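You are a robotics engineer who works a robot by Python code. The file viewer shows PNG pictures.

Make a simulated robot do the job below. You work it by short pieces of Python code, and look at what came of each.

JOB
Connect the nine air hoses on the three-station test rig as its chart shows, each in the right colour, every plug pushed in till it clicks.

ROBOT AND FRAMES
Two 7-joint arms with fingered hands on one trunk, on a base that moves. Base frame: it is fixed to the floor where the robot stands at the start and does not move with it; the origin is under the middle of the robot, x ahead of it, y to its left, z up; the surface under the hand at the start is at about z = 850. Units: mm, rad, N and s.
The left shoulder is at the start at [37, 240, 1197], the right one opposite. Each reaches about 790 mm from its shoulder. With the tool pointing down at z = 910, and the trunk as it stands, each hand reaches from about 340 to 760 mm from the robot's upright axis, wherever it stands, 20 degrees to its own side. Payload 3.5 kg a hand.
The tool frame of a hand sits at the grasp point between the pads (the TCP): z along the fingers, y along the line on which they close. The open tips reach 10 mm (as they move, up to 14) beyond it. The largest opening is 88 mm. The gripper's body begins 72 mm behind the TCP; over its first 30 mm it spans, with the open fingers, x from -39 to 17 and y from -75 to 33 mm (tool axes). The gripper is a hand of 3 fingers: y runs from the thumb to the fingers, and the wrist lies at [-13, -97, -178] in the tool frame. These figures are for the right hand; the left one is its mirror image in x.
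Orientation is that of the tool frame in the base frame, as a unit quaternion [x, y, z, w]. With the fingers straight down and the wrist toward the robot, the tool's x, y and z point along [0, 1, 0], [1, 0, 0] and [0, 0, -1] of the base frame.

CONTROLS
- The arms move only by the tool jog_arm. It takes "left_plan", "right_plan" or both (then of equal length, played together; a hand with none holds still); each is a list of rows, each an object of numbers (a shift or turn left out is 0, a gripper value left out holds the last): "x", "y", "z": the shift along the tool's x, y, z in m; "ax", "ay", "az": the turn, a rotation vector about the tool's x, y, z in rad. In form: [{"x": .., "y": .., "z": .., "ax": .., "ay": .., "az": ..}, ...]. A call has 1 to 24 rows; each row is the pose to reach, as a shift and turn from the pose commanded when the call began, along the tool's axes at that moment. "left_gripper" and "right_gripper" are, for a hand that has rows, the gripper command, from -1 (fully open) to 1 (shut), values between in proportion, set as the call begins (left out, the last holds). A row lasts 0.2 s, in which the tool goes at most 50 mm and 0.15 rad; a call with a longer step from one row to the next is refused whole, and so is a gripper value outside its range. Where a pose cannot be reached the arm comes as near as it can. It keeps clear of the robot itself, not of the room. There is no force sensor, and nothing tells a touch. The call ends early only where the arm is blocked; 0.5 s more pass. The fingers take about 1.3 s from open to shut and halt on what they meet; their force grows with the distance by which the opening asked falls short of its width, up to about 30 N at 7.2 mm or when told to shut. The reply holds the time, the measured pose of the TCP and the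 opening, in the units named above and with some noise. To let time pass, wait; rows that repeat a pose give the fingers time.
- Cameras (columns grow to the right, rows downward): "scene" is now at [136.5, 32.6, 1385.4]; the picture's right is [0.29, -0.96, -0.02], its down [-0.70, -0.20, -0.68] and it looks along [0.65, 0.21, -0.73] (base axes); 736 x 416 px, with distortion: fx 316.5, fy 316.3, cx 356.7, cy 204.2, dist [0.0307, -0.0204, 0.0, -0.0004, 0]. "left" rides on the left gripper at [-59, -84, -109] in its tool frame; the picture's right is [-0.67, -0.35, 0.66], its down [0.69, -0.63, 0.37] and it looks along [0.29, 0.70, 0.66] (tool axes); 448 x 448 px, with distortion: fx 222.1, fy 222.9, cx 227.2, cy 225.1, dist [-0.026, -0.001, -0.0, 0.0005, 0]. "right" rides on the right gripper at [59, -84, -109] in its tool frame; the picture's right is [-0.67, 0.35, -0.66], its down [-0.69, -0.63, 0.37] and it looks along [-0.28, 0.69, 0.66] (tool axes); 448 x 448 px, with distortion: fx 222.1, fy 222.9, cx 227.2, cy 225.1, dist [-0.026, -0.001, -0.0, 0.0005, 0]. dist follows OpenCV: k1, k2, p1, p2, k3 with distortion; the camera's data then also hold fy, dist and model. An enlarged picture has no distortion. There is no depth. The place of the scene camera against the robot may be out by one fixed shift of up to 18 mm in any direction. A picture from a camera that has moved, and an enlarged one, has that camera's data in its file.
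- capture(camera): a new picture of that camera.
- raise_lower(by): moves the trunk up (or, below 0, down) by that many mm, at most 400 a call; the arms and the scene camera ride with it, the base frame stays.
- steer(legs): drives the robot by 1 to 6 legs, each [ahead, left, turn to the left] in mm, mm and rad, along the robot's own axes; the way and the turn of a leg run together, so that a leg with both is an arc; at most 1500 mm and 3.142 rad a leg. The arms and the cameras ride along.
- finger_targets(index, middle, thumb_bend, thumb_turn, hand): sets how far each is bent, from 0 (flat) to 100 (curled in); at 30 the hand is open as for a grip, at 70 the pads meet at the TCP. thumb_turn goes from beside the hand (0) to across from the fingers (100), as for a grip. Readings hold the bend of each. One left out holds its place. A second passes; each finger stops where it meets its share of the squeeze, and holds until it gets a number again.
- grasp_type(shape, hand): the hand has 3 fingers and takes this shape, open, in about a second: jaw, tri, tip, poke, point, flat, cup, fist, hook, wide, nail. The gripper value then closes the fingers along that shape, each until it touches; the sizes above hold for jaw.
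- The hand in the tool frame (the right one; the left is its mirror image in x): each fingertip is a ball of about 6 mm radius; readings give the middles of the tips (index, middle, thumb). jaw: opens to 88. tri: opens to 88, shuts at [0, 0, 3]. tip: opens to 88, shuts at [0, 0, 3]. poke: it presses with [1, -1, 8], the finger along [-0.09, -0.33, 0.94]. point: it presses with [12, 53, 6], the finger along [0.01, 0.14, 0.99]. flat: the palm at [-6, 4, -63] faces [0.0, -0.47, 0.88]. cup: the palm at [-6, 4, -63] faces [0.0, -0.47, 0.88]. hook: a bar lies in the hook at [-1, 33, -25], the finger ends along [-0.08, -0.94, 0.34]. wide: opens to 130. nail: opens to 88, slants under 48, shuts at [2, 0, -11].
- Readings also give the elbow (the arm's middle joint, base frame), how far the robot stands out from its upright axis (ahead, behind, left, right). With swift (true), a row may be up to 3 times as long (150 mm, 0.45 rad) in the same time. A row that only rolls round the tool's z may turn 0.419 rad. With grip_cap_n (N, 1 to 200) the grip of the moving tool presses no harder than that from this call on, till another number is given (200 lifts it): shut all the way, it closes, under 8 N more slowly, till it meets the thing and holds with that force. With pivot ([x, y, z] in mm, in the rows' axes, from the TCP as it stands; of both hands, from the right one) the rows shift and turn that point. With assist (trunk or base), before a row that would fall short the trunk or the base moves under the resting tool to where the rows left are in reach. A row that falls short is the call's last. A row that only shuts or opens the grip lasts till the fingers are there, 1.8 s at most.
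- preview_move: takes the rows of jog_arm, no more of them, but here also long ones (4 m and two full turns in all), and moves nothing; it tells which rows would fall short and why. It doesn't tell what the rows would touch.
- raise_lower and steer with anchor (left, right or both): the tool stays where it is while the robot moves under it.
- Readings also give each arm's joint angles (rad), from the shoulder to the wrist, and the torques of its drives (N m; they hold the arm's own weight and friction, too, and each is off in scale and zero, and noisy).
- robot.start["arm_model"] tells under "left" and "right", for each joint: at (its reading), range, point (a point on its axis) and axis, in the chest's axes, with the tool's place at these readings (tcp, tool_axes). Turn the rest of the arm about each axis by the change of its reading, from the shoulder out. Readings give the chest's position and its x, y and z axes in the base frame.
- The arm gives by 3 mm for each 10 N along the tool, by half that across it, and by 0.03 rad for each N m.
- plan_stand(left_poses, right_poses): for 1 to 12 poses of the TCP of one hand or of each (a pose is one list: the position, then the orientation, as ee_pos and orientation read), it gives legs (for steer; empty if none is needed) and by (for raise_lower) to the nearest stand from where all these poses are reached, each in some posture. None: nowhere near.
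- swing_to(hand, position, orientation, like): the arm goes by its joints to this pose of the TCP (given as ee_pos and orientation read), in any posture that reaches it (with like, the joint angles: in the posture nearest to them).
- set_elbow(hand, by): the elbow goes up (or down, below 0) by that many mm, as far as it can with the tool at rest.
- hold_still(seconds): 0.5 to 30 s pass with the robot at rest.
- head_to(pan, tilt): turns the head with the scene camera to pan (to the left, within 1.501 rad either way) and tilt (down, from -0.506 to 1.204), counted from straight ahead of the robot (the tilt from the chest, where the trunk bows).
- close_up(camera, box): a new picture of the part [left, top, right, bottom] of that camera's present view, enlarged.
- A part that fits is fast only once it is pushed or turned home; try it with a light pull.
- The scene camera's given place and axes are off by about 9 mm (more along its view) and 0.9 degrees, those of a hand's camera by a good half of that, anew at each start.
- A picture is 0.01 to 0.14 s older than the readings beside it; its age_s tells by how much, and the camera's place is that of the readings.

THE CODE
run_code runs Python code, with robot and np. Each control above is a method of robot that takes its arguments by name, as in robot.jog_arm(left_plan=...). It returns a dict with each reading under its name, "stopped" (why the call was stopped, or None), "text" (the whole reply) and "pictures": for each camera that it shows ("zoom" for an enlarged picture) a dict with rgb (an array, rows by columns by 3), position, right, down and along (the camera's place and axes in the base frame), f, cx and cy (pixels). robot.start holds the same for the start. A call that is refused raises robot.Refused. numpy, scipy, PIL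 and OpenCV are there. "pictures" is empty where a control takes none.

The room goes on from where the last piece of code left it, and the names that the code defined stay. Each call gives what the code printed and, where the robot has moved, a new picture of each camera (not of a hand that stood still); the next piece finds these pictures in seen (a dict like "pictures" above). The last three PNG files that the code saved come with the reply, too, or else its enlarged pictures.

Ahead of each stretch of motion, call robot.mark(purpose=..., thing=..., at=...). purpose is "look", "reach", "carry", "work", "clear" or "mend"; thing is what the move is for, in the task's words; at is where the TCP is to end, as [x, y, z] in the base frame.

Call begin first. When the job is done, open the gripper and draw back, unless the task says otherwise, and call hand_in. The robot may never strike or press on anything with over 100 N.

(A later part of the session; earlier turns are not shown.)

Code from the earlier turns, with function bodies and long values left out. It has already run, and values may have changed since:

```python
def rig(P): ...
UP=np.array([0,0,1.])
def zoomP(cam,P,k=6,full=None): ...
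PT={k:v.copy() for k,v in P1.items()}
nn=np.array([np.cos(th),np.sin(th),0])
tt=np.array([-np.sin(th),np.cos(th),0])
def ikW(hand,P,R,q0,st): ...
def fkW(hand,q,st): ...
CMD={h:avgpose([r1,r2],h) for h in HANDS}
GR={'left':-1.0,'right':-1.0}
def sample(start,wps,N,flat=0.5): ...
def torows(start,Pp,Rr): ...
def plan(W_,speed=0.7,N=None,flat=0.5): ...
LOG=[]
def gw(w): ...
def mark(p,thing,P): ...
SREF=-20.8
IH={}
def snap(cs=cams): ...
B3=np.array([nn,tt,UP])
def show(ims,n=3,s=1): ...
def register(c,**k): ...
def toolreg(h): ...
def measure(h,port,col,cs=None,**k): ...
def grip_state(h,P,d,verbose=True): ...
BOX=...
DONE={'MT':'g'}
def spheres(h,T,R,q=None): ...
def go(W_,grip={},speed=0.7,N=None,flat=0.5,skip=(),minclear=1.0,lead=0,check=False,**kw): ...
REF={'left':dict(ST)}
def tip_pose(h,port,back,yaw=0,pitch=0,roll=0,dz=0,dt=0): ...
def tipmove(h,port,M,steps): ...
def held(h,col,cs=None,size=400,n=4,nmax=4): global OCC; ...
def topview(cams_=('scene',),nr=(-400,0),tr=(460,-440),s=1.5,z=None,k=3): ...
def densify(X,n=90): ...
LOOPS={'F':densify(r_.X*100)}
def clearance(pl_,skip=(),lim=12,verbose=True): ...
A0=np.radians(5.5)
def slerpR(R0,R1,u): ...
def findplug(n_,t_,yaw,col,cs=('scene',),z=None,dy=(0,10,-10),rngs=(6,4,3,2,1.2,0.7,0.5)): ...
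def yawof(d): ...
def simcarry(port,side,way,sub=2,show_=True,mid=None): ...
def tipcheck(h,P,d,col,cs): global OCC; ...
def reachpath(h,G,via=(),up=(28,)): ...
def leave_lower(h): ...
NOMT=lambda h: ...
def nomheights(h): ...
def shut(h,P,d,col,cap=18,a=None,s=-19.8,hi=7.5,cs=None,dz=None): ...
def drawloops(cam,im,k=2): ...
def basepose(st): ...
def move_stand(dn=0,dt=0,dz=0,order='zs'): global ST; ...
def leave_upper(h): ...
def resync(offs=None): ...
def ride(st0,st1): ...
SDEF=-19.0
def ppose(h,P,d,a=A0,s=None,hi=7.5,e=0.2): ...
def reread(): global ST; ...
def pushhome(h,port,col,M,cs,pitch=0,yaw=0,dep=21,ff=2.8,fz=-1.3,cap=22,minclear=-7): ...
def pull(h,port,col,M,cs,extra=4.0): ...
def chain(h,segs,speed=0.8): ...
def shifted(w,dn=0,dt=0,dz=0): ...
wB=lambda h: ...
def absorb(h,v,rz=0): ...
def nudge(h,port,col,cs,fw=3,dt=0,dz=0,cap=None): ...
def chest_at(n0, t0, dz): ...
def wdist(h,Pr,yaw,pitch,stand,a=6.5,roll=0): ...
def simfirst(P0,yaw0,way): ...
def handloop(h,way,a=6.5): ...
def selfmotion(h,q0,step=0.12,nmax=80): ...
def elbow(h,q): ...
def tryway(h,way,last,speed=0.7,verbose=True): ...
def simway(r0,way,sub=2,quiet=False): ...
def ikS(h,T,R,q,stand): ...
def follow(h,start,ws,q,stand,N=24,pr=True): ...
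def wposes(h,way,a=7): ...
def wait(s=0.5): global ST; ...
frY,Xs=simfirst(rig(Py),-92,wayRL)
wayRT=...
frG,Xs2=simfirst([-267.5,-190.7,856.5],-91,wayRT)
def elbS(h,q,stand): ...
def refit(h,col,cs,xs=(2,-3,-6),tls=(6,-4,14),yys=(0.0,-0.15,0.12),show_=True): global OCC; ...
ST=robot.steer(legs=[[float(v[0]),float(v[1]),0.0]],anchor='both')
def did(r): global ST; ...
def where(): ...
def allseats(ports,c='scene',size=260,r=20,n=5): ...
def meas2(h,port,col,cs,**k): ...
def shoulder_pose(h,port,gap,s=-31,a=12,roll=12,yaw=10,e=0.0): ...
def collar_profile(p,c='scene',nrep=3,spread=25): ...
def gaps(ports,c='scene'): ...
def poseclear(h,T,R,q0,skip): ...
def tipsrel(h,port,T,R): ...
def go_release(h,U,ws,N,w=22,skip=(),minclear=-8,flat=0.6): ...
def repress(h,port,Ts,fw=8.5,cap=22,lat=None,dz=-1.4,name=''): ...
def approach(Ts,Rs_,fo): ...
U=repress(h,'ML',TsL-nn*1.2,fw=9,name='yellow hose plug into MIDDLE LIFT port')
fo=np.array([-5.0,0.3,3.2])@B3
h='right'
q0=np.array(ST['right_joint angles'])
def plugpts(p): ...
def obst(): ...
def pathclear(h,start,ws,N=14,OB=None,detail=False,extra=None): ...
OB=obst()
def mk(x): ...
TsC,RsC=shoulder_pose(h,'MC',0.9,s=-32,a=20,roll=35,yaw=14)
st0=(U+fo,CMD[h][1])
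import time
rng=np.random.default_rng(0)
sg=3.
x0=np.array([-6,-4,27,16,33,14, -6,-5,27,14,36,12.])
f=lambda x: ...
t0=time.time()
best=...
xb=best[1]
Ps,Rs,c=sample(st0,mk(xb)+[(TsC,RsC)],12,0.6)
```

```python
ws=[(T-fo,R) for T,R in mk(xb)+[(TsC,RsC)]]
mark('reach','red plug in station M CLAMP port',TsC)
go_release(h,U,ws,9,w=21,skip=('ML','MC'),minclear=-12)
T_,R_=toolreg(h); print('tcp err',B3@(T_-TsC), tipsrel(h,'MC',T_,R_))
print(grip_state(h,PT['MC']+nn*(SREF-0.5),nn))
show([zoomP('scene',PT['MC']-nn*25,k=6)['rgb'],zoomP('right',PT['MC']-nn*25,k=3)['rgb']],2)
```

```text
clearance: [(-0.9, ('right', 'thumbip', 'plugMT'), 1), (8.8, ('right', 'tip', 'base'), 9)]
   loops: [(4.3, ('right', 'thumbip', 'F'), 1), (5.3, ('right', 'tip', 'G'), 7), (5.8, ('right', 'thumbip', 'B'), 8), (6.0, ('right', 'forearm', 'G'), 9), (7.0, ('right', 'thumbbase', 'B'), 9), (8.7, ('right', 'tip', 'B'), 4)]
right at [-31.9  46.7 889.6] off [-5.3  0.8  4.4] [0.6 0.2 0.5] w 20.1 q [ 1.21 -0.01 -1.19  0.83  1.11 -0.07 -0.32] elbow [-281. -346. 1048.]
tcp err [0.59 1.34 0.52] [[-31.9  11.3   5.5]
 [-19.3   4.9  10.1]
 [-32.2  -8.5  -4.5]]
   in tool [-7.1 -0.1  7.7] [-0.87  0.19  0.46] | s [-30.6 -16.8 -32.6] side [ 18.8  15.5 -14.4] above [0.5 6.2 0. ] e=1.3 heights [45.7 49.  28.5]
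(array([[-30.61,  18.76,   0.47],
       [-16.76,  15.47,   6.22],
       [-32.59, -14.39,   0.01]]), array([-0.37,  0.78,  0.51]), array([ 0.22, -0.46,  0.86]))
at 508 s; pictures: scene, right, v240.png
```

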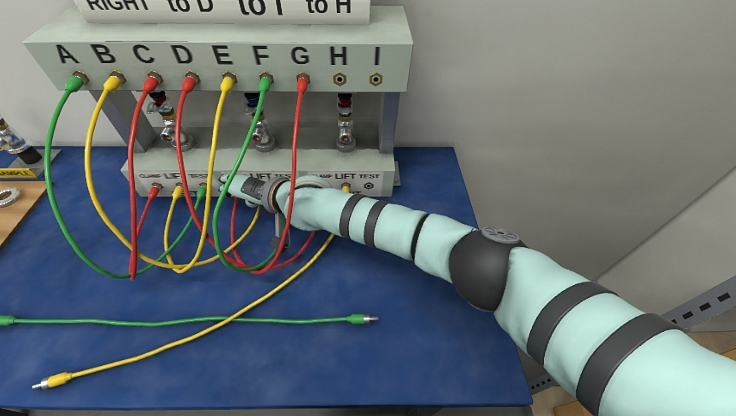

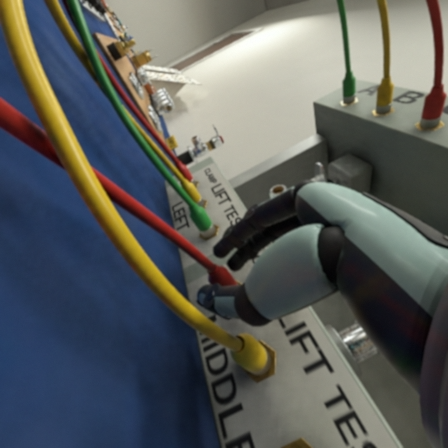

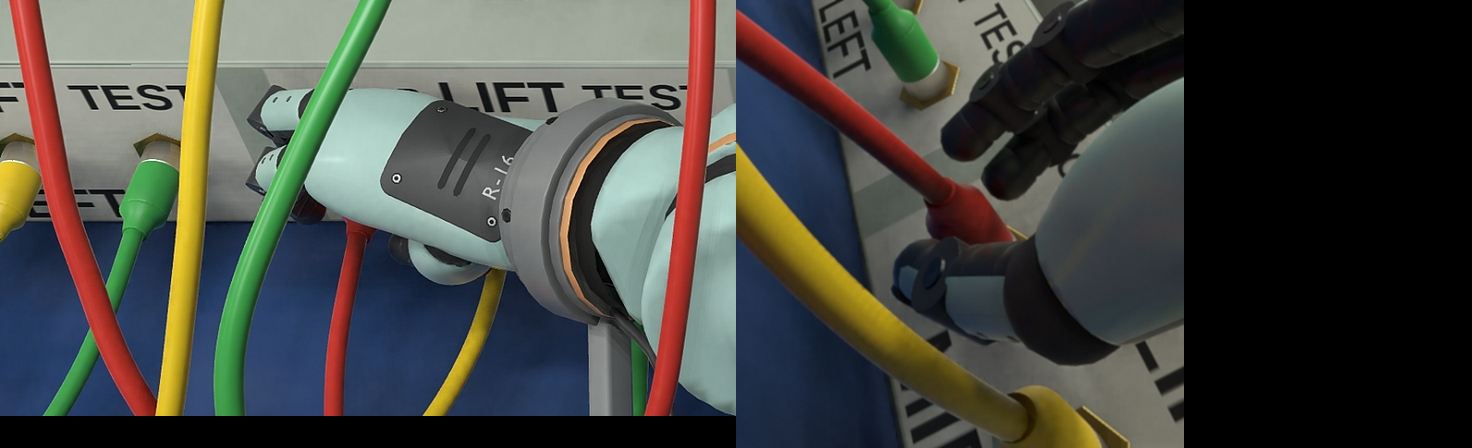

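```python
U=repress(h,'MC',TsC,fw=9,name='red plug in station M CLAMP port')
show([zoomP('scene',PT['MC']-nn*25,k=6)['rgb'],zoomP('right',PT['MC']-nn*25,k=3)['rgb']],2)
```

```text
right at [-28.7  44.6 890.1] off [-10.5   2.4   7.2] [0.7 0.1 0.9] w 5.0 q [ 1.3   0.01 -1.36  0.79  1.2   0.04 -0.26] elbow [-273. -343. 1066.]
(array([-17.14,   0.95,   3.07]), array([ 0.29, -0.23,  0.16])) [-11.95   2.68   6.34]
   in tool [-5.6  1.7  9. ] [-0.87  0.18  0.45] | s [-32.5 -18.8 -32.1] side [ 7.5  9.  -9.3] above [0.  7.1 0.7] e=1.6 heights [39.7 46.6 31.6]
at 510 s; pictures: scene, right, v241.png
```

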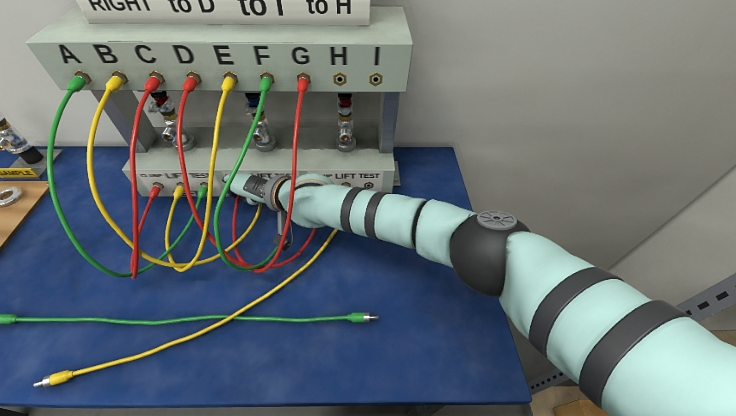

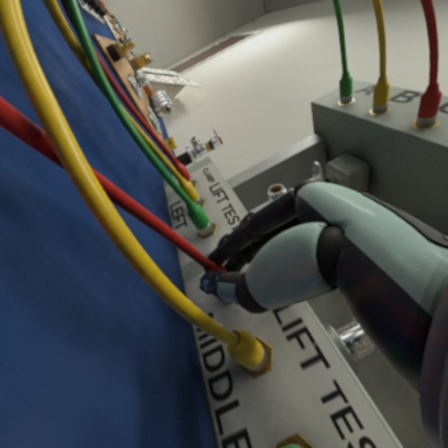

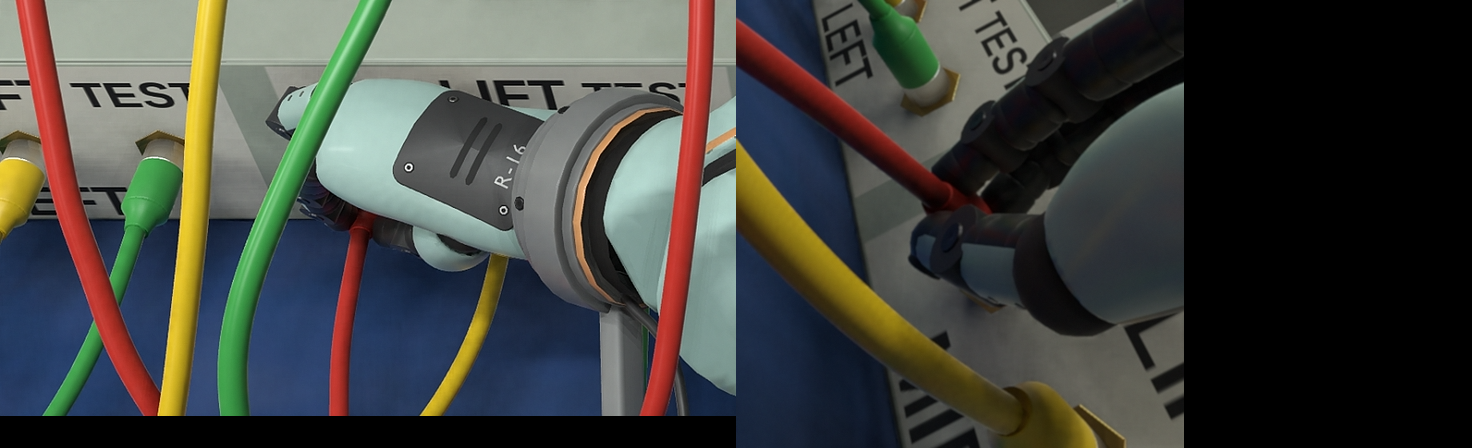

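```python
Pg,dg,ims=findplug(-268,-190.4,-90.3,'g',('scene',))
print(wayRT)
print(where())
for a_ in (5.5,6.5):
    G=ppose(h,Pg,dg,np.radians(a_),s=-18.6)
    q,ok=ikW(h,G[0],G[1],np.array(ST['right_joint angles']),ST); print(a_,rig(G[0]),ok,q.round(2))
    for n,c,r_ in spheres(h,G[0],G[1],q):
        if n in('wrist','elbow','camera'): print(n,rig(c).round(0),r_)
print(robot.start['arm_model']['right'])
tv=topview(('scene',),nr=(-400,0),tr=(460,-440))
show(ims,1)
```

```text
plug at [-267.92 -190.29  856.72] yaw -90.3 pitch 0.1 inl [100] / 115
[([-267, -195, 870], -88, 1.5, 0), ([-250, -235, 888], -66, 3, 0), ([-190, -245, 890], -36, 4, 0), ([-125, -230, 888], -13, 4, 0), ([-80, -221, 887], -3, 3.5, 0), ([-49, -218, 885], 0, 3, 0), ([-21, -218, 885], 0, 0, 0)]
base [-594.8 -194.3] heading -0.1 chest [-594.1 -191.  1185.3] [583.0, 259.0, 647.0, 308.0] [-261.0, 194.0]
None
5.5 [-267.18 -192.15  860.79] True [-0.12 -0.37 -0.76  2.09 -0.22 -1.88  0.91]
wrist [-364. -187. 1039.] 53
camera [-364. -116.  975.] 21
elbow [-592. -306.  911.] 58
6.5 [-267.18 -192.1   860.87] True [-0.12 -0.37 -0.77  2.08 -0.23 -1.89  0.92]
wrist [-364. -184. 1039.] 53
camera [-364. -114.  974.] 21
elbow [-591. -306.  911.] 58
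{'at': [2.68781, 0.90932, -1.5399, 1.76208, 2.58448, -1.86244, 1.99037], 'range': [[-1.15192, 2.96706], [-0.40143, 2.56563], [-2.56563, 2.56563], [0.03491, 2.51327], [-2.86234, 2.86234], [-2.86234, 2.86234], [-3.00197, 3.00197]], 'point': [[38.3, -174.5, 0.9], [47.0, -230.8, 36.9], [79.4, -260.6, 115.8], [161.3, -303.0, 307.5], [186.5, -217.2, 342.2], [215.7, -25.9, 360.2], [252.6, -25.7, 319.4]], 'axis': [[-0.0003, -0.9557, 0.2943], [0.8993, -0.129, -0.4178], [0.3584, -0.33, 0.8733], [-0.9067, 0.1, 0.4099], [0.1504, 0.9843, 0.0926], [0.9221, 0.3521, 0.1606], [0.6707, 0.0024, -0.7417]], 'slides': [False, False, False, False, False, False, False], 'tcp': [328.1, -12.6, 191.8], 'tool_axes': [[0.0001, 1.0, 0.0033], [0.996, -0.0004, 0.0893], [0.0893, 0.0033, -0.996]]}
at 510 s; pictures: v242.png
```

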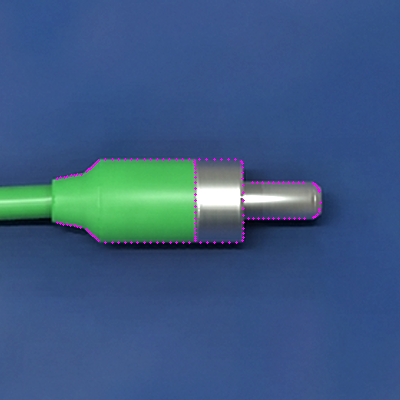

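```python
print('frY' in globals(), 'frG' in globals())
try:
    XY=densify(frY.X*100); print(XY[::8].round(0).tolist())
    XG=densify(frG.X*100); print(XG[::8].round(0).tolist())
except Exception as e: print(e)
```

```text
True True
[[-36.0, -170.0, 885.0], [-87.0, -160.0, 879.0], [-132.0, -137.0, 869.0], [-172.0, -104.0, 861.0], [-208.0, -67.0, 855.0], [-239.0, -25.0, 854.0], [-266.0, 19.0, 854.0], [-290.0, 66.0, 854.0], [-309.0, 114.0, 854.0], [-326.0, 163.0, 854.0], [-342.0, 213.0, 855.0], [-352.0, 248.0, 856.0]]
[[-36.0, -218.0, 885.0], [-86.0, -207.0, 879.0], [-129.0, -179.0, 869.0], [-165.0, -142.0, 860.0], [-194.0, -99.0, 855.0], [-218.0, -53.0, 854.0], [-236.0, -4.0, 854.0], [-250.0, 46.0, 854.0], [-260.0, 97.0, 854.0], [-266.0, 149.0, 854.0], [-271.0, 201.0, 855.0], [-274.0, 237.0, 856.0]]
at 510 s; pictures: none, as the robot has not moved
```

```python
def obst(extra={}):
    P=[];Rr=[];nm=[]
    for p in DONE:
        a,b=plugpts(p); P.append(a); Rr.append(b); nm+=['plug'+p]*len(a)
    for k,L in list(LOOPS.items())+list(extra.items()): P.append(L); Rr.append(np.full(len(L),3.)); nm+=['loop'+k]*len(L)
    return np.vstack(P),np.concatenate(Rr),nm
OB=obst({'y3':densify(frY.X*100,200)})
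v1=mk(xb)[1]
def lift(port,dn,dt,dz,a,roll,yaw):
    T,R=shoulder_pose(h,port,0,s=-32,a=a,roll=roll,yaw=yaw); return T+nn*dn+tt*dt+UP*dz,R
G=ppose(h,Pg,dg,np.radians(6),s=-18.6)
ex1=[v1,lift('ML',-11,-10,32,13,31,12),lift('MT',-11,-20,35,12,24,9),lift('RC',-14,-25,38,10,16,4)]
ex2=wposes(h,[([-100,-205,930],-20,0,8),([-190,-222,922],-56,0,3),([-255,-202,903],-84,0,0)],a=6)+[(G[0]+UP*24,G[1])]
st0=(U+fo,CMD[h][1])
print(pathclear(h,st0,ex1,24,OB,True))
print(pathclear(h,st0,ex1+ex2,48,OB,True))
qn=np.array(ST['right_joint angles'])
Ps,Rs,c=sample(st0,ex1+ex2,24,0.6); print(c)
print(robot.preview_move(right_plan=torows(CMD[h],Ps,Rs))['text'][:600])
for T,R in zip(Ps,Rs):
    qn,ok=ikW(h,T,R,qn,ST); print(rig(T).round(0),ok,qn.round(2),rig(fkW(h,qn,ST)[2][3]).round(0))
```

```text
[(4.3, ('thumbip', 'loopB'), 0), (4.5, ('tip', 'plugMC'), 0), (5.8, ('wrist', 'loopG'), 0), (9.8, ('forearm', 'loopG'), 0), (13.7, ('camera', 'loopG'), 7), (14.1, ('camera', 'loopD'), 0), (14.5, ('tip', 'loopB'), 7), (14.6, ('tip', 'loopG'), 4)]
[(4.6, ('thumbip', 'loopB'), 0), (4.7, ('tip', 'plugMC'), 0), (6.2, ('wrist', 'loopG'), 0), (10.4, ('forearm', 'loopG'), 0), (13.0, ('tip', 'loopG'), 2), (13.8, ('camera', 'loopG'), 4), (14.7, ('tip', 'loopB'), 4), (16.8, ('tip', 'plugML'), 5)]
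15.322217492220037
every row is in reach
right fingertips at the last pose, as now bent (base frame): [[473.0, -26.0, 881.0], [483.0, -38.0, 884.0], [460.0, -36.0, 883.0]]
[-34.  45. 891.] True [ 1.3   0.01 -1.37  0.79  1.21  0.03 -0.25] [-276. -341. 1069.]
[-37.  44. 899.] True [ 1.43  0.04 -1.62  0.81  1.27  0.16 -0.07] [-263. -340. 1100.]
[-42.  42. 911.] True [ 1.56  0.05 -1.84  0.83  1.22  0.3   0.18] [-255. -335. 1132.]
[-42.  17. 919.] True [ 1.58  0.17 -1.81  0.98  1.26  0.23  0.15] [-244. -364. 1147.]
[-41. -21. 921.] True [ 1.56  0.3  -1.75  1.14  1.32  0.12  0.08] [-237. -403. 1154.]
[-41. -59. 923.] True [ 1.75  0.34 -2.03  1.21  1.23  0.28  0.31] [-234. -403. 1208.]
[-41. -96. 924.] True [ 1.86  0.37 -2.22  1.25  1.1   0.42  0.47] [-236. -403. 1240.]
[ -43. -134.  926.] True [ 1.93  0.39 -2.36  1.28  0.97  0.55  0.56] [-239. -407. 1262.]
[ -53. -169.  929.] True [ 1.99  0.45 -2.42  1.4   0.97  0.52  0.6 ] [-244. -419. 1286.]
[ -74. -189.  931.] True [ 2.03  0.54 -2.38  1.57  1.11  0.34  0.56] [-250. -443. 1304.]
[ -95. -202.  933.] True [ 1.9   0.72 -2.12  1.73  1.33 -0.03  0.43] [-253. -500. 1284.]
[-114. -208.  933.] True [ 1.61  0.86 -1.71  1.86  1.16 -0.49  0.67] [-262. -556. 1220.]
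[-131. -213.  932.] True [ 1.54  0.88 -1.63  1.97  1.02 -0.69  0.96] [-267. -567. 1205.]
[-146. -216.  931.] True [ 1.5   0.88 -1.59  2.05  0.96 -0.88  1.19] [-268. -569. 1195.]
[-161. -219.  929.] True [ 1.48  0.86 -1.57  2.12  0.94 -1.07  1.4 ] [-267. -567. 1188.]
[-176. -220.  927.] True [ 1.47  0.83 -1.56  2.18  0.96 -1.25  1.6 ] [-263. -559. 1182.]
[-191. -221.  925.] True [ 1.47  0.79 -1.56  2.22  1.   -1.44  1.8 ] [-259. -548. 1177.]
[-207. -219.  922.] True [ 1.47  0.73 -1.57  2.25  1.08 -1.62  2.  ] [-253. -532. 1172.]
[-221. -215.  919.] True [ 1.48  0.66 -1.58  2.26  1.17 -1.79  2.22] [-247. -512. 1168.]
[-236. -209.  914.] True [ 1.49  0.58 -1.6   2.26  1.28 -1.94  2.44] [-241. -489. 1164.]
[-249. -204.  909.] True [ 1.51  0.51 -1.62  2.24  1.38 -2.05  2.63] [-238. -467. 1161.]
[-258. -199.  901.] True [ 1.53  0.45 -1.64  2.21  1.46 -2.12  2.77] [-236. -449. 1159.]
[-264. -195.  891.] True [ 1.53  0.4  -1.67  2.18  1.49 -2.15  2.86] [-236. -435. 1154.]
[-267. -192.  885.] True [ 1.52  0.37 -1.69  2.17  1.5  -2.17  2.91] [-237. -427. 1151.]
at 510 s; pictures: scene
```

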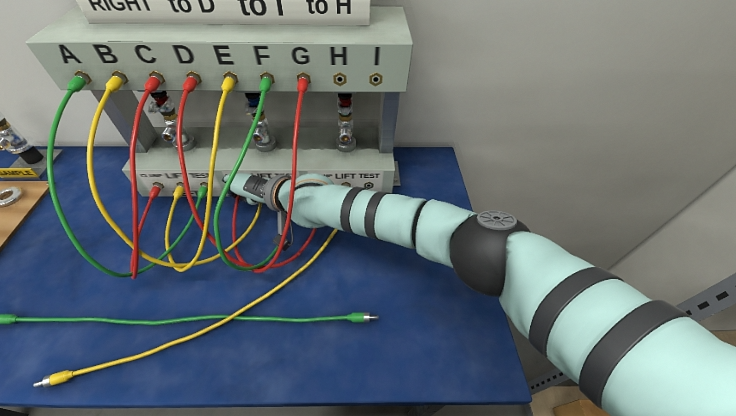

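```python
ws=[(T-fo*k,R) for (T,R),k in zip(ex1,(1,1,0.9,0.8))]
mark('clear','red plug in station M CLAMP port',ex1[-1][0])
go_release(h,U,ws,10,w=21,skip=('ML','MC'),minclear=-12)
gaps(['LC','LL','LT','MC','ML','MT'])
```

```text
clearance: [(9.4, ('right', 'tip', 'plugMT'), 5), (11.6, ('right', 'tip', 'base'), 1)]
   loops: [(4.2, ('right', 'thumbip', 'B'), 1), (7.6, ('right', 'tip', 'G'), 2), (9.9, ('right', 'forearm', 'G'), 1), (11.8, ('right', 'wrist', 'G'), 1), (11.9, ('right', 'thumbbase', 'B'), 1), (13.1, ('right', 'tip', 'B'), 4)]
right at [ -44.  -147.9  926.6] off [-4.3 -0.3  2.8] [0.8 0.1 0.4] w 22.5 q [ 1.92  0.46 -2.31  1.33  0.85  0.52  0.62] elbow [-234. -427. 1266.]
{'LC': (-0.25, -0.3), 'LL': (-0.0, -0.15), 'LT': (-0.2, -0.3), 'MC': (-0.0, -0.3), 'ML': (0.2, -0.15), 'MT': (0.15, -0.2)}
at 514 s; pictures: scene, right, v243.png
```

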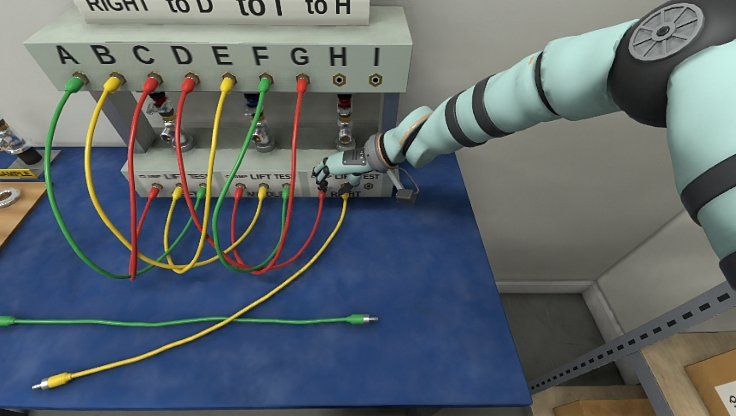

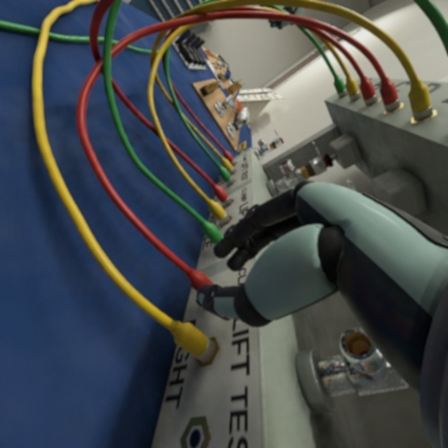

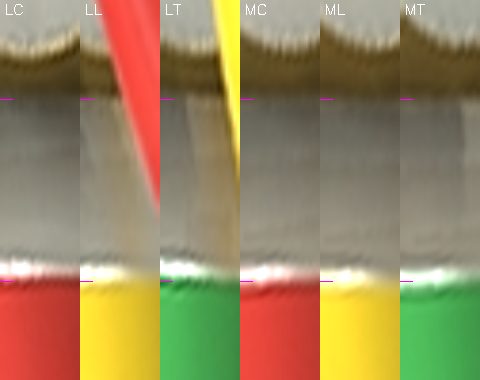

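```python
for i in range(2): 
    snap(); gaps(['LC','LT','MC','ML','MT'])
G=ppose(h,Pg,dg,np.radians(6),s=-18.6)
for up in (24,0):
    ws=wposes(h,[([-100,-205,930],-20,0,8),([-190,-222,922],-56,0,3),([-255,-202,903],-84,0,0)],a=6)+[(G[0]+UP*24,G[1])]+([G] if up==0 else [])
    pl_=plan({h:ws}); print(len(pl_[h][0]),robot.preview_move(right_plan=torows(CMD[h],*pl_[h]))['text'][:300]); clearance(pl_)
    follow(h,CMD[h],ws,np.array(ST['right_joint angles']),(-594.7,-194.3,-10))
print(GR, gw(30), gw(34), SDEF, A0)
print([ (l.get('right_opening'),) for l in LOG[-3:]], list(LOG[-1].keys()))
```

```text
{'LC': (-0.25, -0.3), 'LT': (-0.25, -0.3), 'MC': (-0.0, -0.3), 'ML': (0.2, -0.15), 'MT': (0.15, -0.2)}
{'LC': (-0.25, -0.3), 'LT': (-0.2, -0.3), 'MC': (-0.0, -0.3), 'ML': (0.2, -0.15), 'MT': (0.15, -0.2)}
19 every row is in reach
right fingertips at the last pose, as now bent (base frame): [[481.0, -23.0, 883.0], [487.0, -35.0, 884.0], [453.0, -42.0, 884.0]]
   bad [] end q [ 1.59  0.36 -1.74  2.15  1.48 -2.06  2.9 ] max step [0.14 0.11 0.2  0.11 0.1  0.26 0.17]
20 every row is in reach
right fingertips at the last pose, as now bent (base frame): [[481.0, -22.0, 859.0], [487.0, -35.0, 860.0], [453.0, -42.0, 860.0]]
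   bad [] end q [ 1.53  0.34 -1.78  2.1   1.41 -2.04  2.88] max step [0.14 0.12 0.23 0.11 0.1  0.29 0.18]
{'left': 0.4545454545454546, 'right': 0.5227272727272727} 0.31818181818181823 0.2272727272727273 -19.0 0.09599310885968812
[(None,), (None,), (None,)] ['stopped', 'text', 'clock', 'left_ee_pos', 'left_orientation', 'left_width', 'left_shape', 'left_bend', 'left_fingertips', 'left_joint angles', 'left_joint torques', 'left_elbow', 'right_ee_pos', 'right_orientation', 'right_width', 'right_shape', 'right_bend', 'right_fingertips', 'right_joint angles', 'right_joint torques', 'right_elbow', "right joints allow a turn about the tool's z of", 'trunk travel left (down, up)', 'robot x, y, heading', 'stands out', 'chest position', 'chest axes', 'head pan, tilt']
at 514 s; pictures: scene, v244.png, v245.png
```

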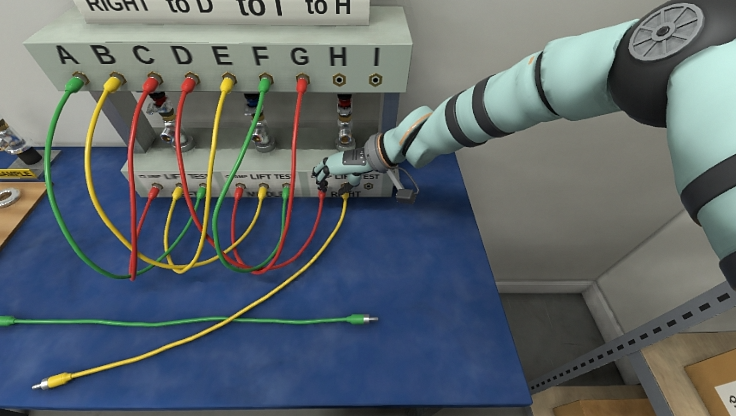

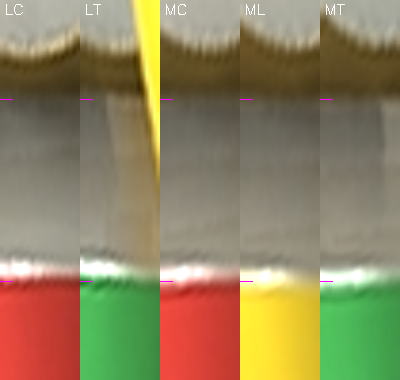

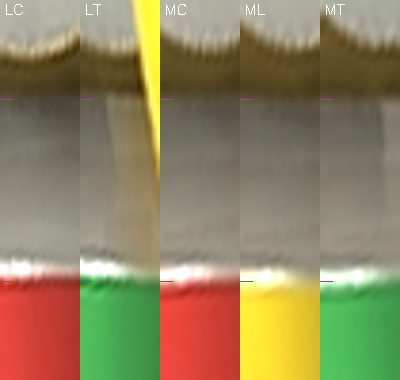

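```python
fo=toolreg(h)[0]-CMD[h][0]; print(B3@fo)
ws=wposes(h,[([-100,-205,930],-20,0,8),([-190,-222,922],-56,0,3),([-255,-202,903],-84,0,0)],a=6)+[(G[0]+UP*14,G[1])]
ws=[(T-fo*0.7,R) for T,R in ws]
mark('reach','green hose, plug for station R TEST port',G[0])
go({h:ws},grip={h:gw(26)},speed=0.75)
P1,d1,L,side,ims=tipcheck(h,Pg,dg,'g',('right',))
print(nomheights(h), 'tcp-G',B3@(toolreg(h)[0]-G[0]))
show(ims,2)
```

```text
[-4.2   0.05  2.2 ]
right at [-266.2 -194.4  874.4] off [-1.9 -2.3  1.1] [0.7 0.  0.7] w 26.7 q [ 1.56  0.36 -1.76  2.18  1.44 -2.09  2.93] elbow [-234. -423. 1160.]
plug at [-267.9  -190.06  856.67] yaw -89.6 pitch -1.2 inl [66] / 74
   in tool [ 5.  -0.7 16.1] [-0.99  0.    0.11] | s [-22.2  -8.  -17.2] side [ 19.7  19.8 -19.3] above [12.7 14.8 14.1] e=13.7 heights [20.3 22.1 21.5]
[21.13 23.12 23.01] tcp-G [-0.05 -1.47 12.38]
at 518 s; pictures: scene, right, v246.png
```

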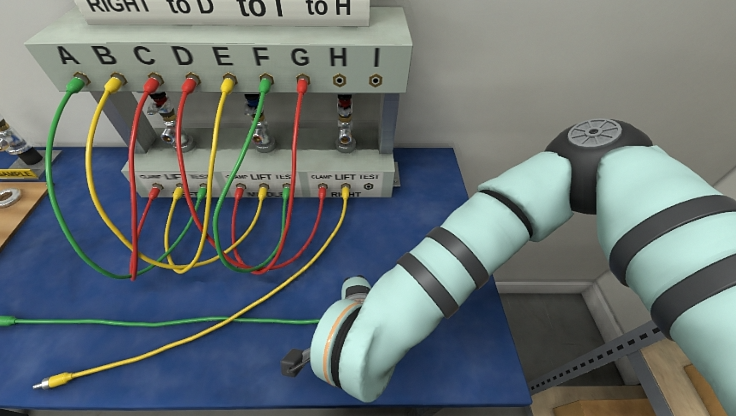

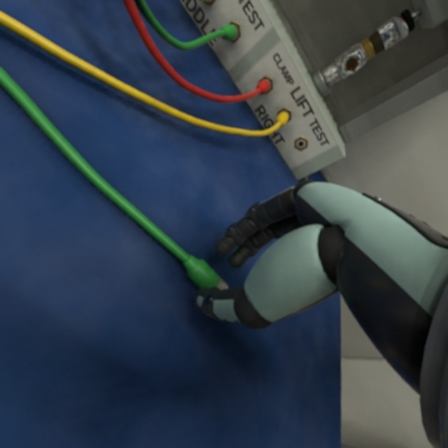

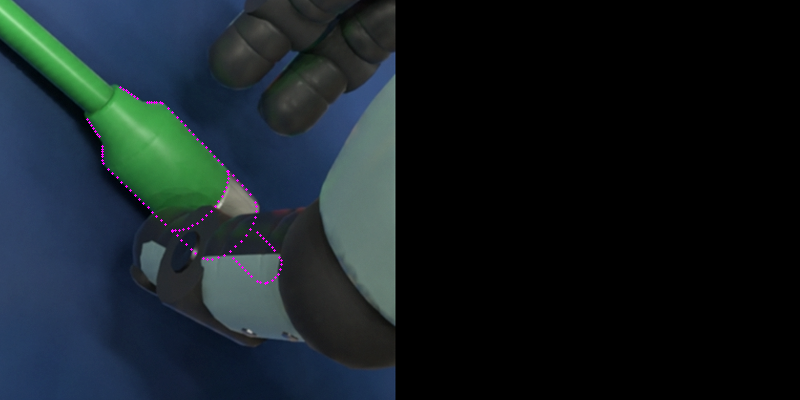

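```python
T0,R0=CMD[h]
go({h:[(T0+tt*1.5-UP*13.3,R0)]},N=3,minclear=-5)
P1,d1,L,side,ims=tipcheck(h,Pg,dg,'g',('right',))
print(nomheights(h), 'tcp-G',B3@(toolreg(h)[0]-G[0]))
import dis
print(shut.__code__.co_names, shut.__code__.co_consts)
show(ims,2)
```

```text
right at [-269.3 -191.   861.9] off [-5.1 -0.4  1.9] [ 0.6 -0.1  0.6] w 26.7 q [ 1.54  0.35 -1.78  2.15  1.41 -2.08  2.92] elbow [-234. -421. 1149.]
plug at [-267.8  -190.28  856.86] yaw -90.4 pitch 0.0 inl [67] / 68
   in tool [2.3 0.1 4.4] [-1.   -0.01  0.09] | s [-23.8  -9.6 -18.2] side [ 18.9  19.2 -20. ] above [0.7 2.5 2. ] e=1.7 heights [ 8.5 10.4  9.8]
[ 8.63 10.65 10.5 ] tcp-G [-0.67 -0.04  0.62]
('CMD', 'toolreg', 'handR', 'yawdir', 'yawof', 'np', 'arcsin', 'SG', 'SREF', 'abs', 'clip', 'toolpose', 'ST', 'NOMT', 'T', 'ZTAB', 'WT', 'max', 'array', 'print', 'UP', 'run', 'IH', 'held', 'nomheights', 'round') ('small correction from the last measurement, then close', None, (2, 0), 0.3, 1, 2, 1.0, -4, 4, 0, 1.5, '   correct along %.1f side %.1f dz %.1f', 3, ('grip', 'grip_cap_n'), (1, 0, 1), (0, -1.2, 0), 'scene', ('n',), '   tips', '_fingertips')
at 519 s; pictures: scene, right, v247.png
```

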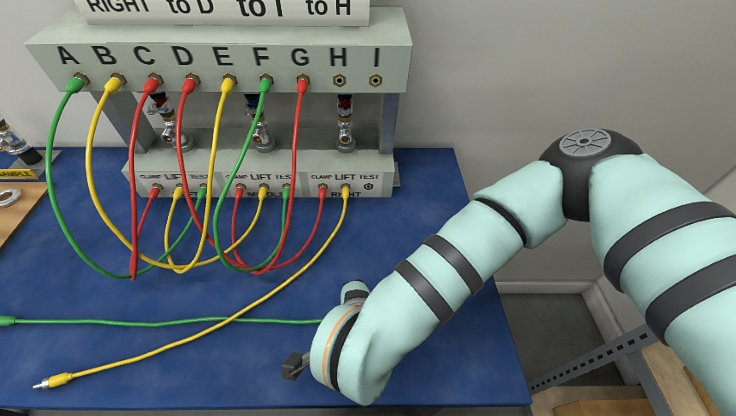

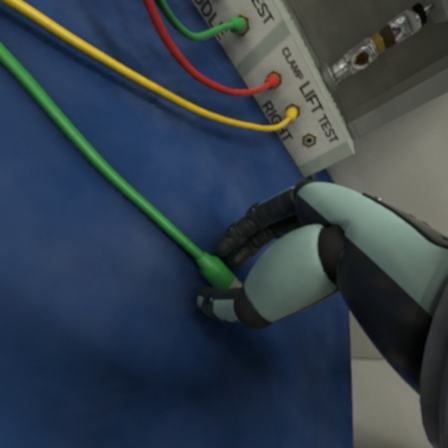

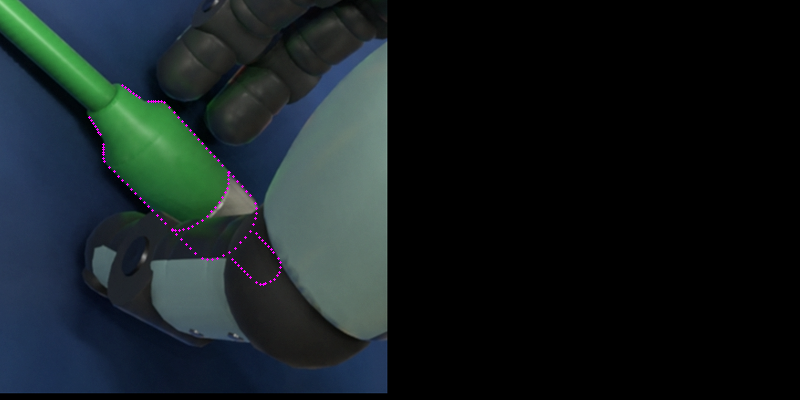

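```python
r_=shut(h,(P1+Pg)/2,dg,'g',cap=21,s=-18.6,cs=('right',))
print(type(r_),len(r_)); O,d,ims=r_; print(IH[h]); show(ims,2)
```

```text
correct along 0.0 side 0.0 dz -1.1
right at [-267.3 -191.   860.6] off [-3.1 -0.3  1.7] [ 0.6 -0.2  0.6] w 10.2 q [ 1.53  0.35 -1.78  2.15  1.4  -2.08  2.92] elbow [-234. -421. 1151.]
   fit 40.3 of 42; next other pose []
right holds at [-266.74 -189.72  856.26] yaw -93.0 pitch 1.2 inl {'right': 42} w 10.2
   in tool [2.2 0.4 3.2] [-1.   -0.06  0.07] | s [-23.9 -10.9 -18.2] side [ 10.7  11.6 -10.1] above [0.8 0.7 1.7] e=1.2 heights [7.9 8.1 8.8]
   tips [[4.6, 11.2, 2.2], [-8.4, 11.4, 3.2], [0.0, -9.9, 1.7]] [7.4 9.4 9.2]
<class 'tuple'> 3
(array([2.15, 0.38, 3.18]), array([-1.  , -0.06,  0.07]))
at 521 s; pictures: scene, right, v248.png
```

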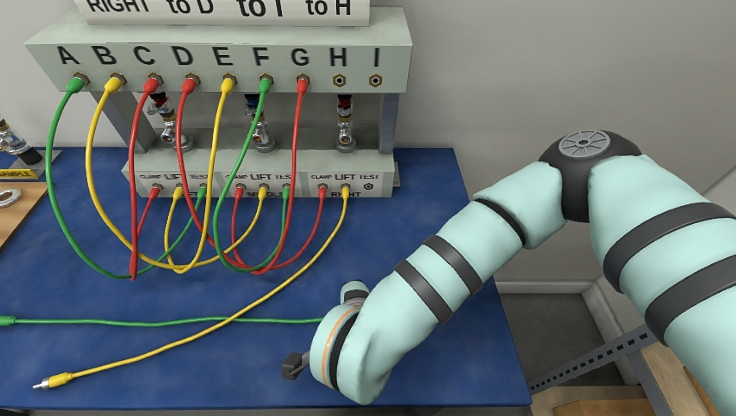

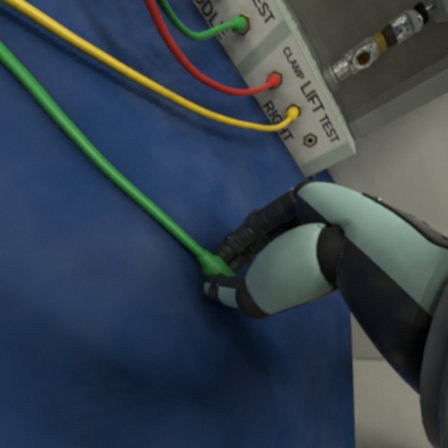

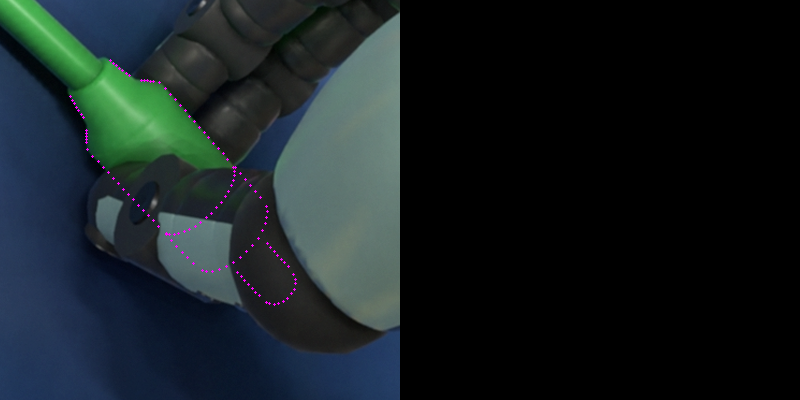

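```python
for rl in (0,6,11):
    way=[(p,y,pt,rl*k) for (p,y,pt,_),k in zip(wayRT[:5],(0,0.2,0.5,0.8,1))]
    ws,ok=tryway(h,way,tip_pose(h,'RT',12,0,3,rl))
    print(rl,pathclear(h,CMD[h],ws,24,OB,True)[:5])
    T,R=tip_pose(h,'RT',-16,0,0,rl); print('   home',poseclear(h,T,R,np.array([1.9,.46,-2.3,1.33,.85,.52,.62]),('RT',))[0][:4])
```

```text
21 rows; mine True [ 1.95  0.36 -2.54  1.21  0.45  0.69  0.89] | every row is in reach
0 [(12.2, ('tip', 'table'), 0), (20.2, ('tip', 'plugRL'), 23), (22.0, ('wrist', 'beam'), 23), (24.2, ('pip', 'plugRL'), 23), (25.0, ('pip', 'loopy3'), 23)]
   home [(np.float64(3.5), 'beam', 'wrist'), (np.float64(3.8), 'base', 'tip'), (np.float64(18.2), 'plugRL', 'pip'), (np.float64(28.3), 'pillarR', 'wrist')]
21 rows; mine True [ 1.88  0.45 -2.43  1.22  0.43  0.7   0.81] | every row is in reach
6 [(12.3, ('tip', 'table'), 0), (20.5, ('tip', 'plugRL'), 23), (28.0, ('tip', 'loopy3'), 22), (28.8, ('pip', 'plugRL'), 23), (29.6, ('pip', 'loopy3'), 23)]
   home [(np.float64(3.8), 'base', 'tip'), (np.float64(18.4), 'plugRL', 'tip'), (np.float64(24.7), 'beam', 'wrist'), (np.float64(28.5), 'table', 'tip')]
21 rows; mine True [ 1.76  0.56 -2.22  1.22  0.2   0.68  0.9 ] | every row is in reach
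11 [(12.3, ('tip', 'table'), 0), (20.8, ('tip', 'plugRL'), 23), (28.6, ('tip', 'loopy3'), 22), (32.0, ('tip', 'base'), 23), (32.6, ('pip', 'plugRL'), 23)]
   home [(np.float64(3.8), 'base', 'tip'), (np.float64(18.7), 'plugRL', 'tip'), (np.float64(27.1), 'table', 'tip'), (np.float64(33.2), 'pillarR', 'ring')]
at 521 s; pictures: scene
```

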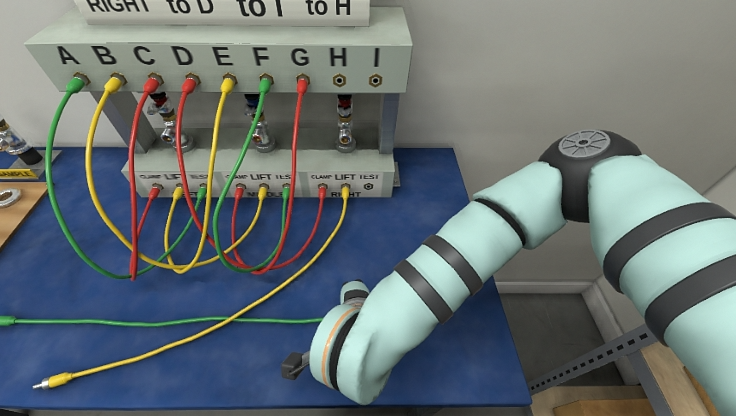

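```python
mark('carry','green hose, plug to station R TEST port',tip_pose(h,'RT',12,0,3,8)[0])
T0,R0=CMD[h]
go({h:[(T0+UP*12-tt*3,R0)]},N=2,lead=1,minclear=-5)
O,d,ims=held(h,'g',('right',)); show(ims,2)
```

```text
right at [-267.  -195.   873.5] off [-2.8 -1.3  2.6] [0.7 0.  0.7] w 10.1 q [ 1.56  0.36 -1.76  2.18  1.43 -2.08  2.93] elbow [-232. -423. 1160.]
   fit 40.5 of 42; next other pose []
right holds at [-267.32 -192.69  868.04] yaw -92.9 pitch 1.1 inl {'right': 42} w 10.1
   in tool [2.3 0.4 3.3] [-1.   -0.06  0.07] | s [-23.8 -10.8 -18.1] side [ 10.7  11.6 -10.1] above [0.8 0.8 1.8] e=1.3 heights [19.8 20.  20.7]
at 522 s; pictures: scene, right, v249.png
```

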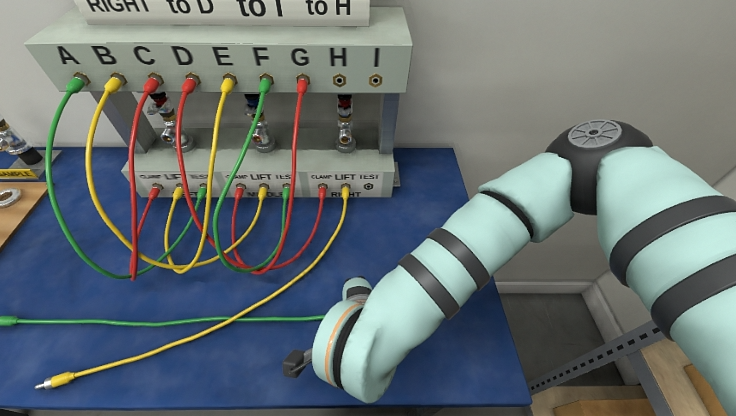

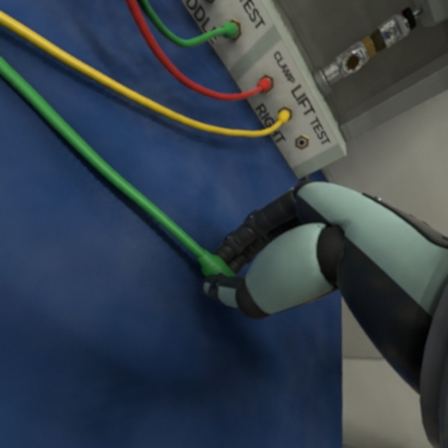

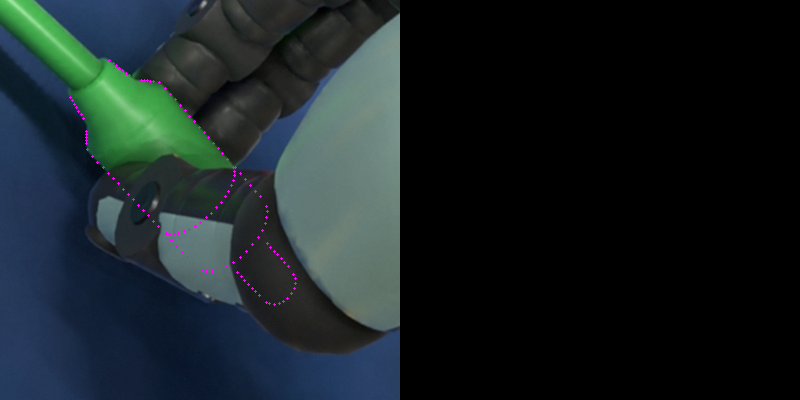

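```python
way=[(p,y,pt,8*k) for (p,y,pt,_),k in zip(wayRT[1:5],(0.2,0.5,0.8,1))]
ws,ok=tryway(h,way,tip_pose(h,'RT',12,0,3,8))
ws=[(T-fo*k,R) for (T,R),k in zip(ws,(0.6,0.6,0.6,0.7,0.7))]
go({h:ws},speed=0.7,skip=('RT',))
cs=('scene','right')
M=measure(h,'RT','g',cs); show(M['ims'],2)
```

```text
21 rows; mine True [ 1.83  0.5  -2.35  1.22  0.34  0.68  0.85] | every row is in reach
right at [ -45.2 -219.9  888. ] off [-2.6 -1.1  3.1] [ 0.6 -0.1  0.5] w 9.1 q [ 1.81  0.54 -2.28  1.23  0.24  0.67  0.9 ] elbow [-233. -463. 1240.]
   fit 77.7 of 111; next other pose [(47.0, array([-1.1, -5.5,  4.7]))]
right holds at [ -45.51 -217.73  882.28] yaw 2.1 pitch 6.9 inl {'scene': 60, 'right': 28} w 9.1
   in tool [1.5 0.8 4.4] [-1.   -0.02  0.01] | s [-25.6  -9.  -18.4] side [ 8.8 10.8 -9.8] above [0.9 1.9 2.9] e=2.1 heights [34.7 38.1 34.9]
   RT tip [-10.29   1.57   1.68] collar [-24.88   1.03  -0.1 ] | tcp off [-1.9  -0.32  1.75]
at 527 s; pictures: scene, right, v250.png
```

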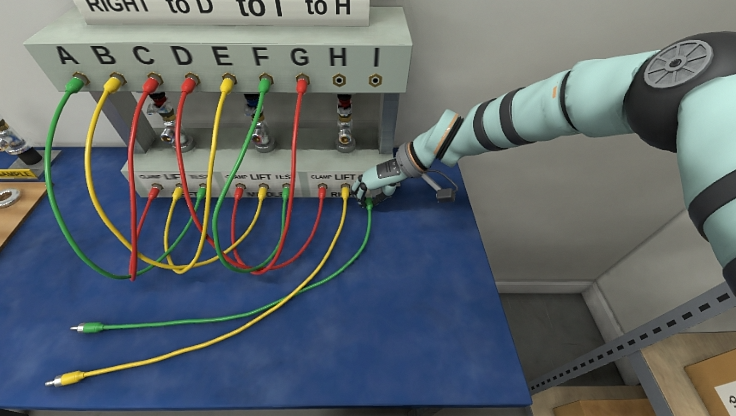

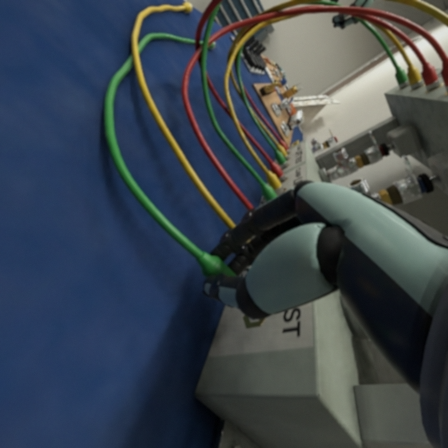

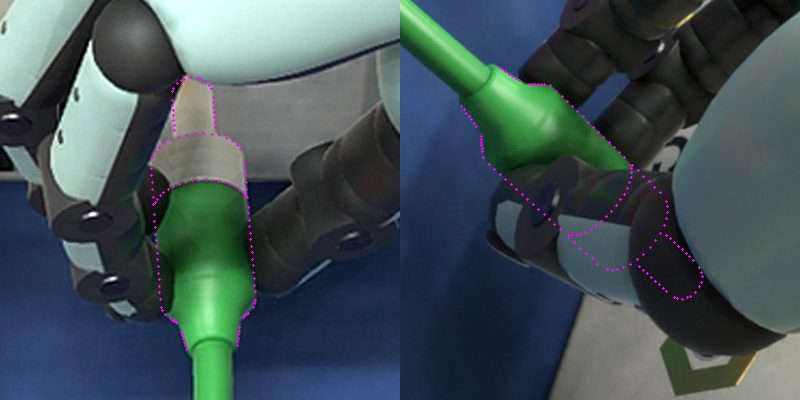

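```python
mark('work','green plug into station R TEST port',PT['RT']-nn*19)
go({h:tipmove(h,'RT',M,[(-3.5,0.5,4)])},N=2,skip=('RT',),minclear=-5)
M=measure(h,'RT','g',cs); REF[h]=dict(ST); show(M['ims'],2)
```

```text
right at [ -38.7 -220.   887.1] off [-2.8 -0.6  2.1] [ 0.5 -0.2  0.7] w 9.3 q [ 1.79  0.52 -2.27  1.16  0.16  0.74  0.99] elbow [-234. -456. 1230.]
   fit 69.1 of 111; next other pose [(51.7, array([-0.4, -7.6,  6.2]))]
right holds at [ -39.55 -218.54  881.4 ] yaw 2.7 pitch 3.8 inl {'scene': 65, 'right': 15} w 9.3
   in tool [2.4 1.1 5.3] [-1.    0.02  0.02] | s [-24.4  -7.8 -18.1] side [  8.6  10.  -12.8] above [1.7 2.9 3.5] e=2.8 heights [35.  37.5 34.1]
   RT tip [-4.17  1.14 -1.12] collar [-18.82   0.44  -2.1 ] | tcp off [-1.7  -1.01  1.59]
at 527 s; pictures: scene, right, v251.png
```

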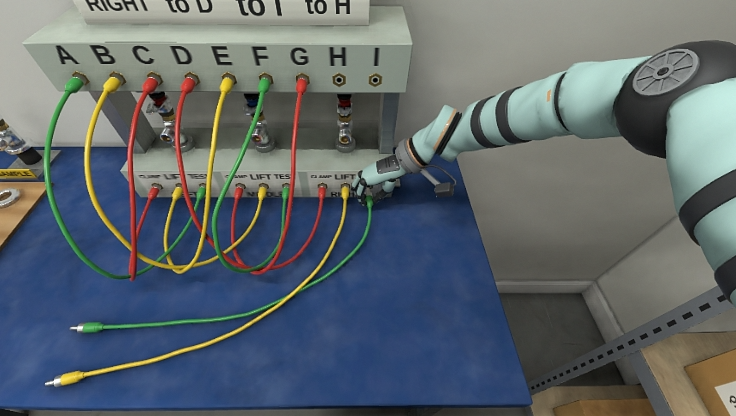

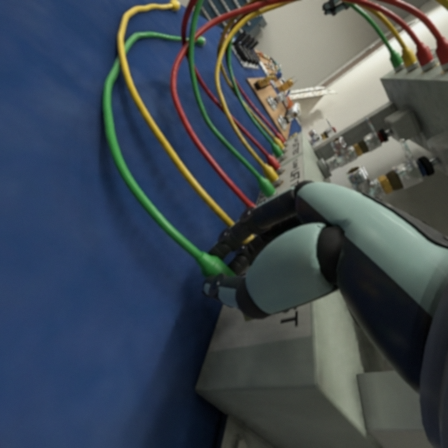

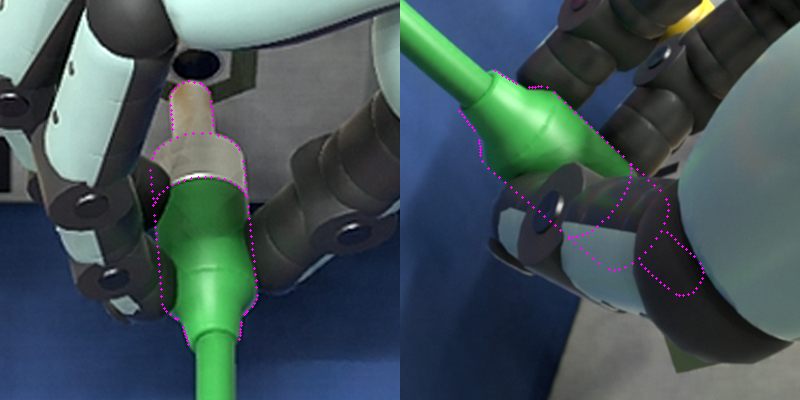

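```python
snap()
for c in cs: 
    e=register(c,near=PT['RT'],nmax=5,verbose=True); print(c,e)
M2=meas2(h,'RT','g',cs)
M3=measure(h,'RT','g',('right',))
show(M2['ims']+M3['ims'],3)
```

```text
reg scene [('RL', 39, (-0.3, -0.6)), ('RC', 39, (-0.3, -0.6)), ('MT', 25, (-0.2, -0.7)), ('ML', 39, (-0.1, -0.6)), ('I', 54, (-0.4, -0.2))] e [-0.36 -0.08  0.43] [ 0.03  0.   -0.01] res 0.05
scene [-6.47  4.09 -8.52 -0.01  0.01 -0.  ]
   reg right no ports
right [ 1.09 -0.87  3.11  0.01  0.    0.01]
refit [(72, array([2.3, 1.3, 5.4]), array([-1.  ,  0.02,  0.02])), (71, array([2.3, 1.3, 5.3]), array([-1.  ,  0.02,  0.02])), (70, array([2.3, 1.3, 5.4]), array([-1.  ,  0.02,  0.02])), (69, array([2.3, 1.3, 5.4]), array([-1.  ,  0.02,  0.02]))] [66, 17]
plug at [ -39.49 -218.4   881.34] yaw 2.7 pitch 3.9
   in tool [2.3 1.3 5.4] [-1.    0.02  0.02] | s [-24.5  -7.9 -18.2] side [  8.5   9.9 -12.9] above [1.8 3.  3.6] e=2.9 heights [35.  37.5 34.1]
   RT tip [-4.11  1.29 -1.17] collar [-18.76   0.59  -2.16] | tcp off [-1.7  -1.01  1.59]
   fit 36.2 of 44; next other pose [(35.5, array([ 0.1,  1.7, -1.6]))]
right holds at [ -39.55 -220.91  883.63] yaw -2.1 pitch 6.6 inl {'right': 38} w 9.3
   in tool [ 2.2 -0.9  2.7] [-1.   -0.06 -0.04] | s [-25.3  -8.8 -17.3] side [ 10.3  13.  -10.5] above [-0.6 -0.4  0.8] e=0.1 heights [35.  37.5 34.1]
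   RT tip [-4.31 -4.23  2.83] collar [-18.9   -3.69   1.13] | tcp off [-1.7  -1.01  1.59]
at 527 s; pictures: v252.png
```

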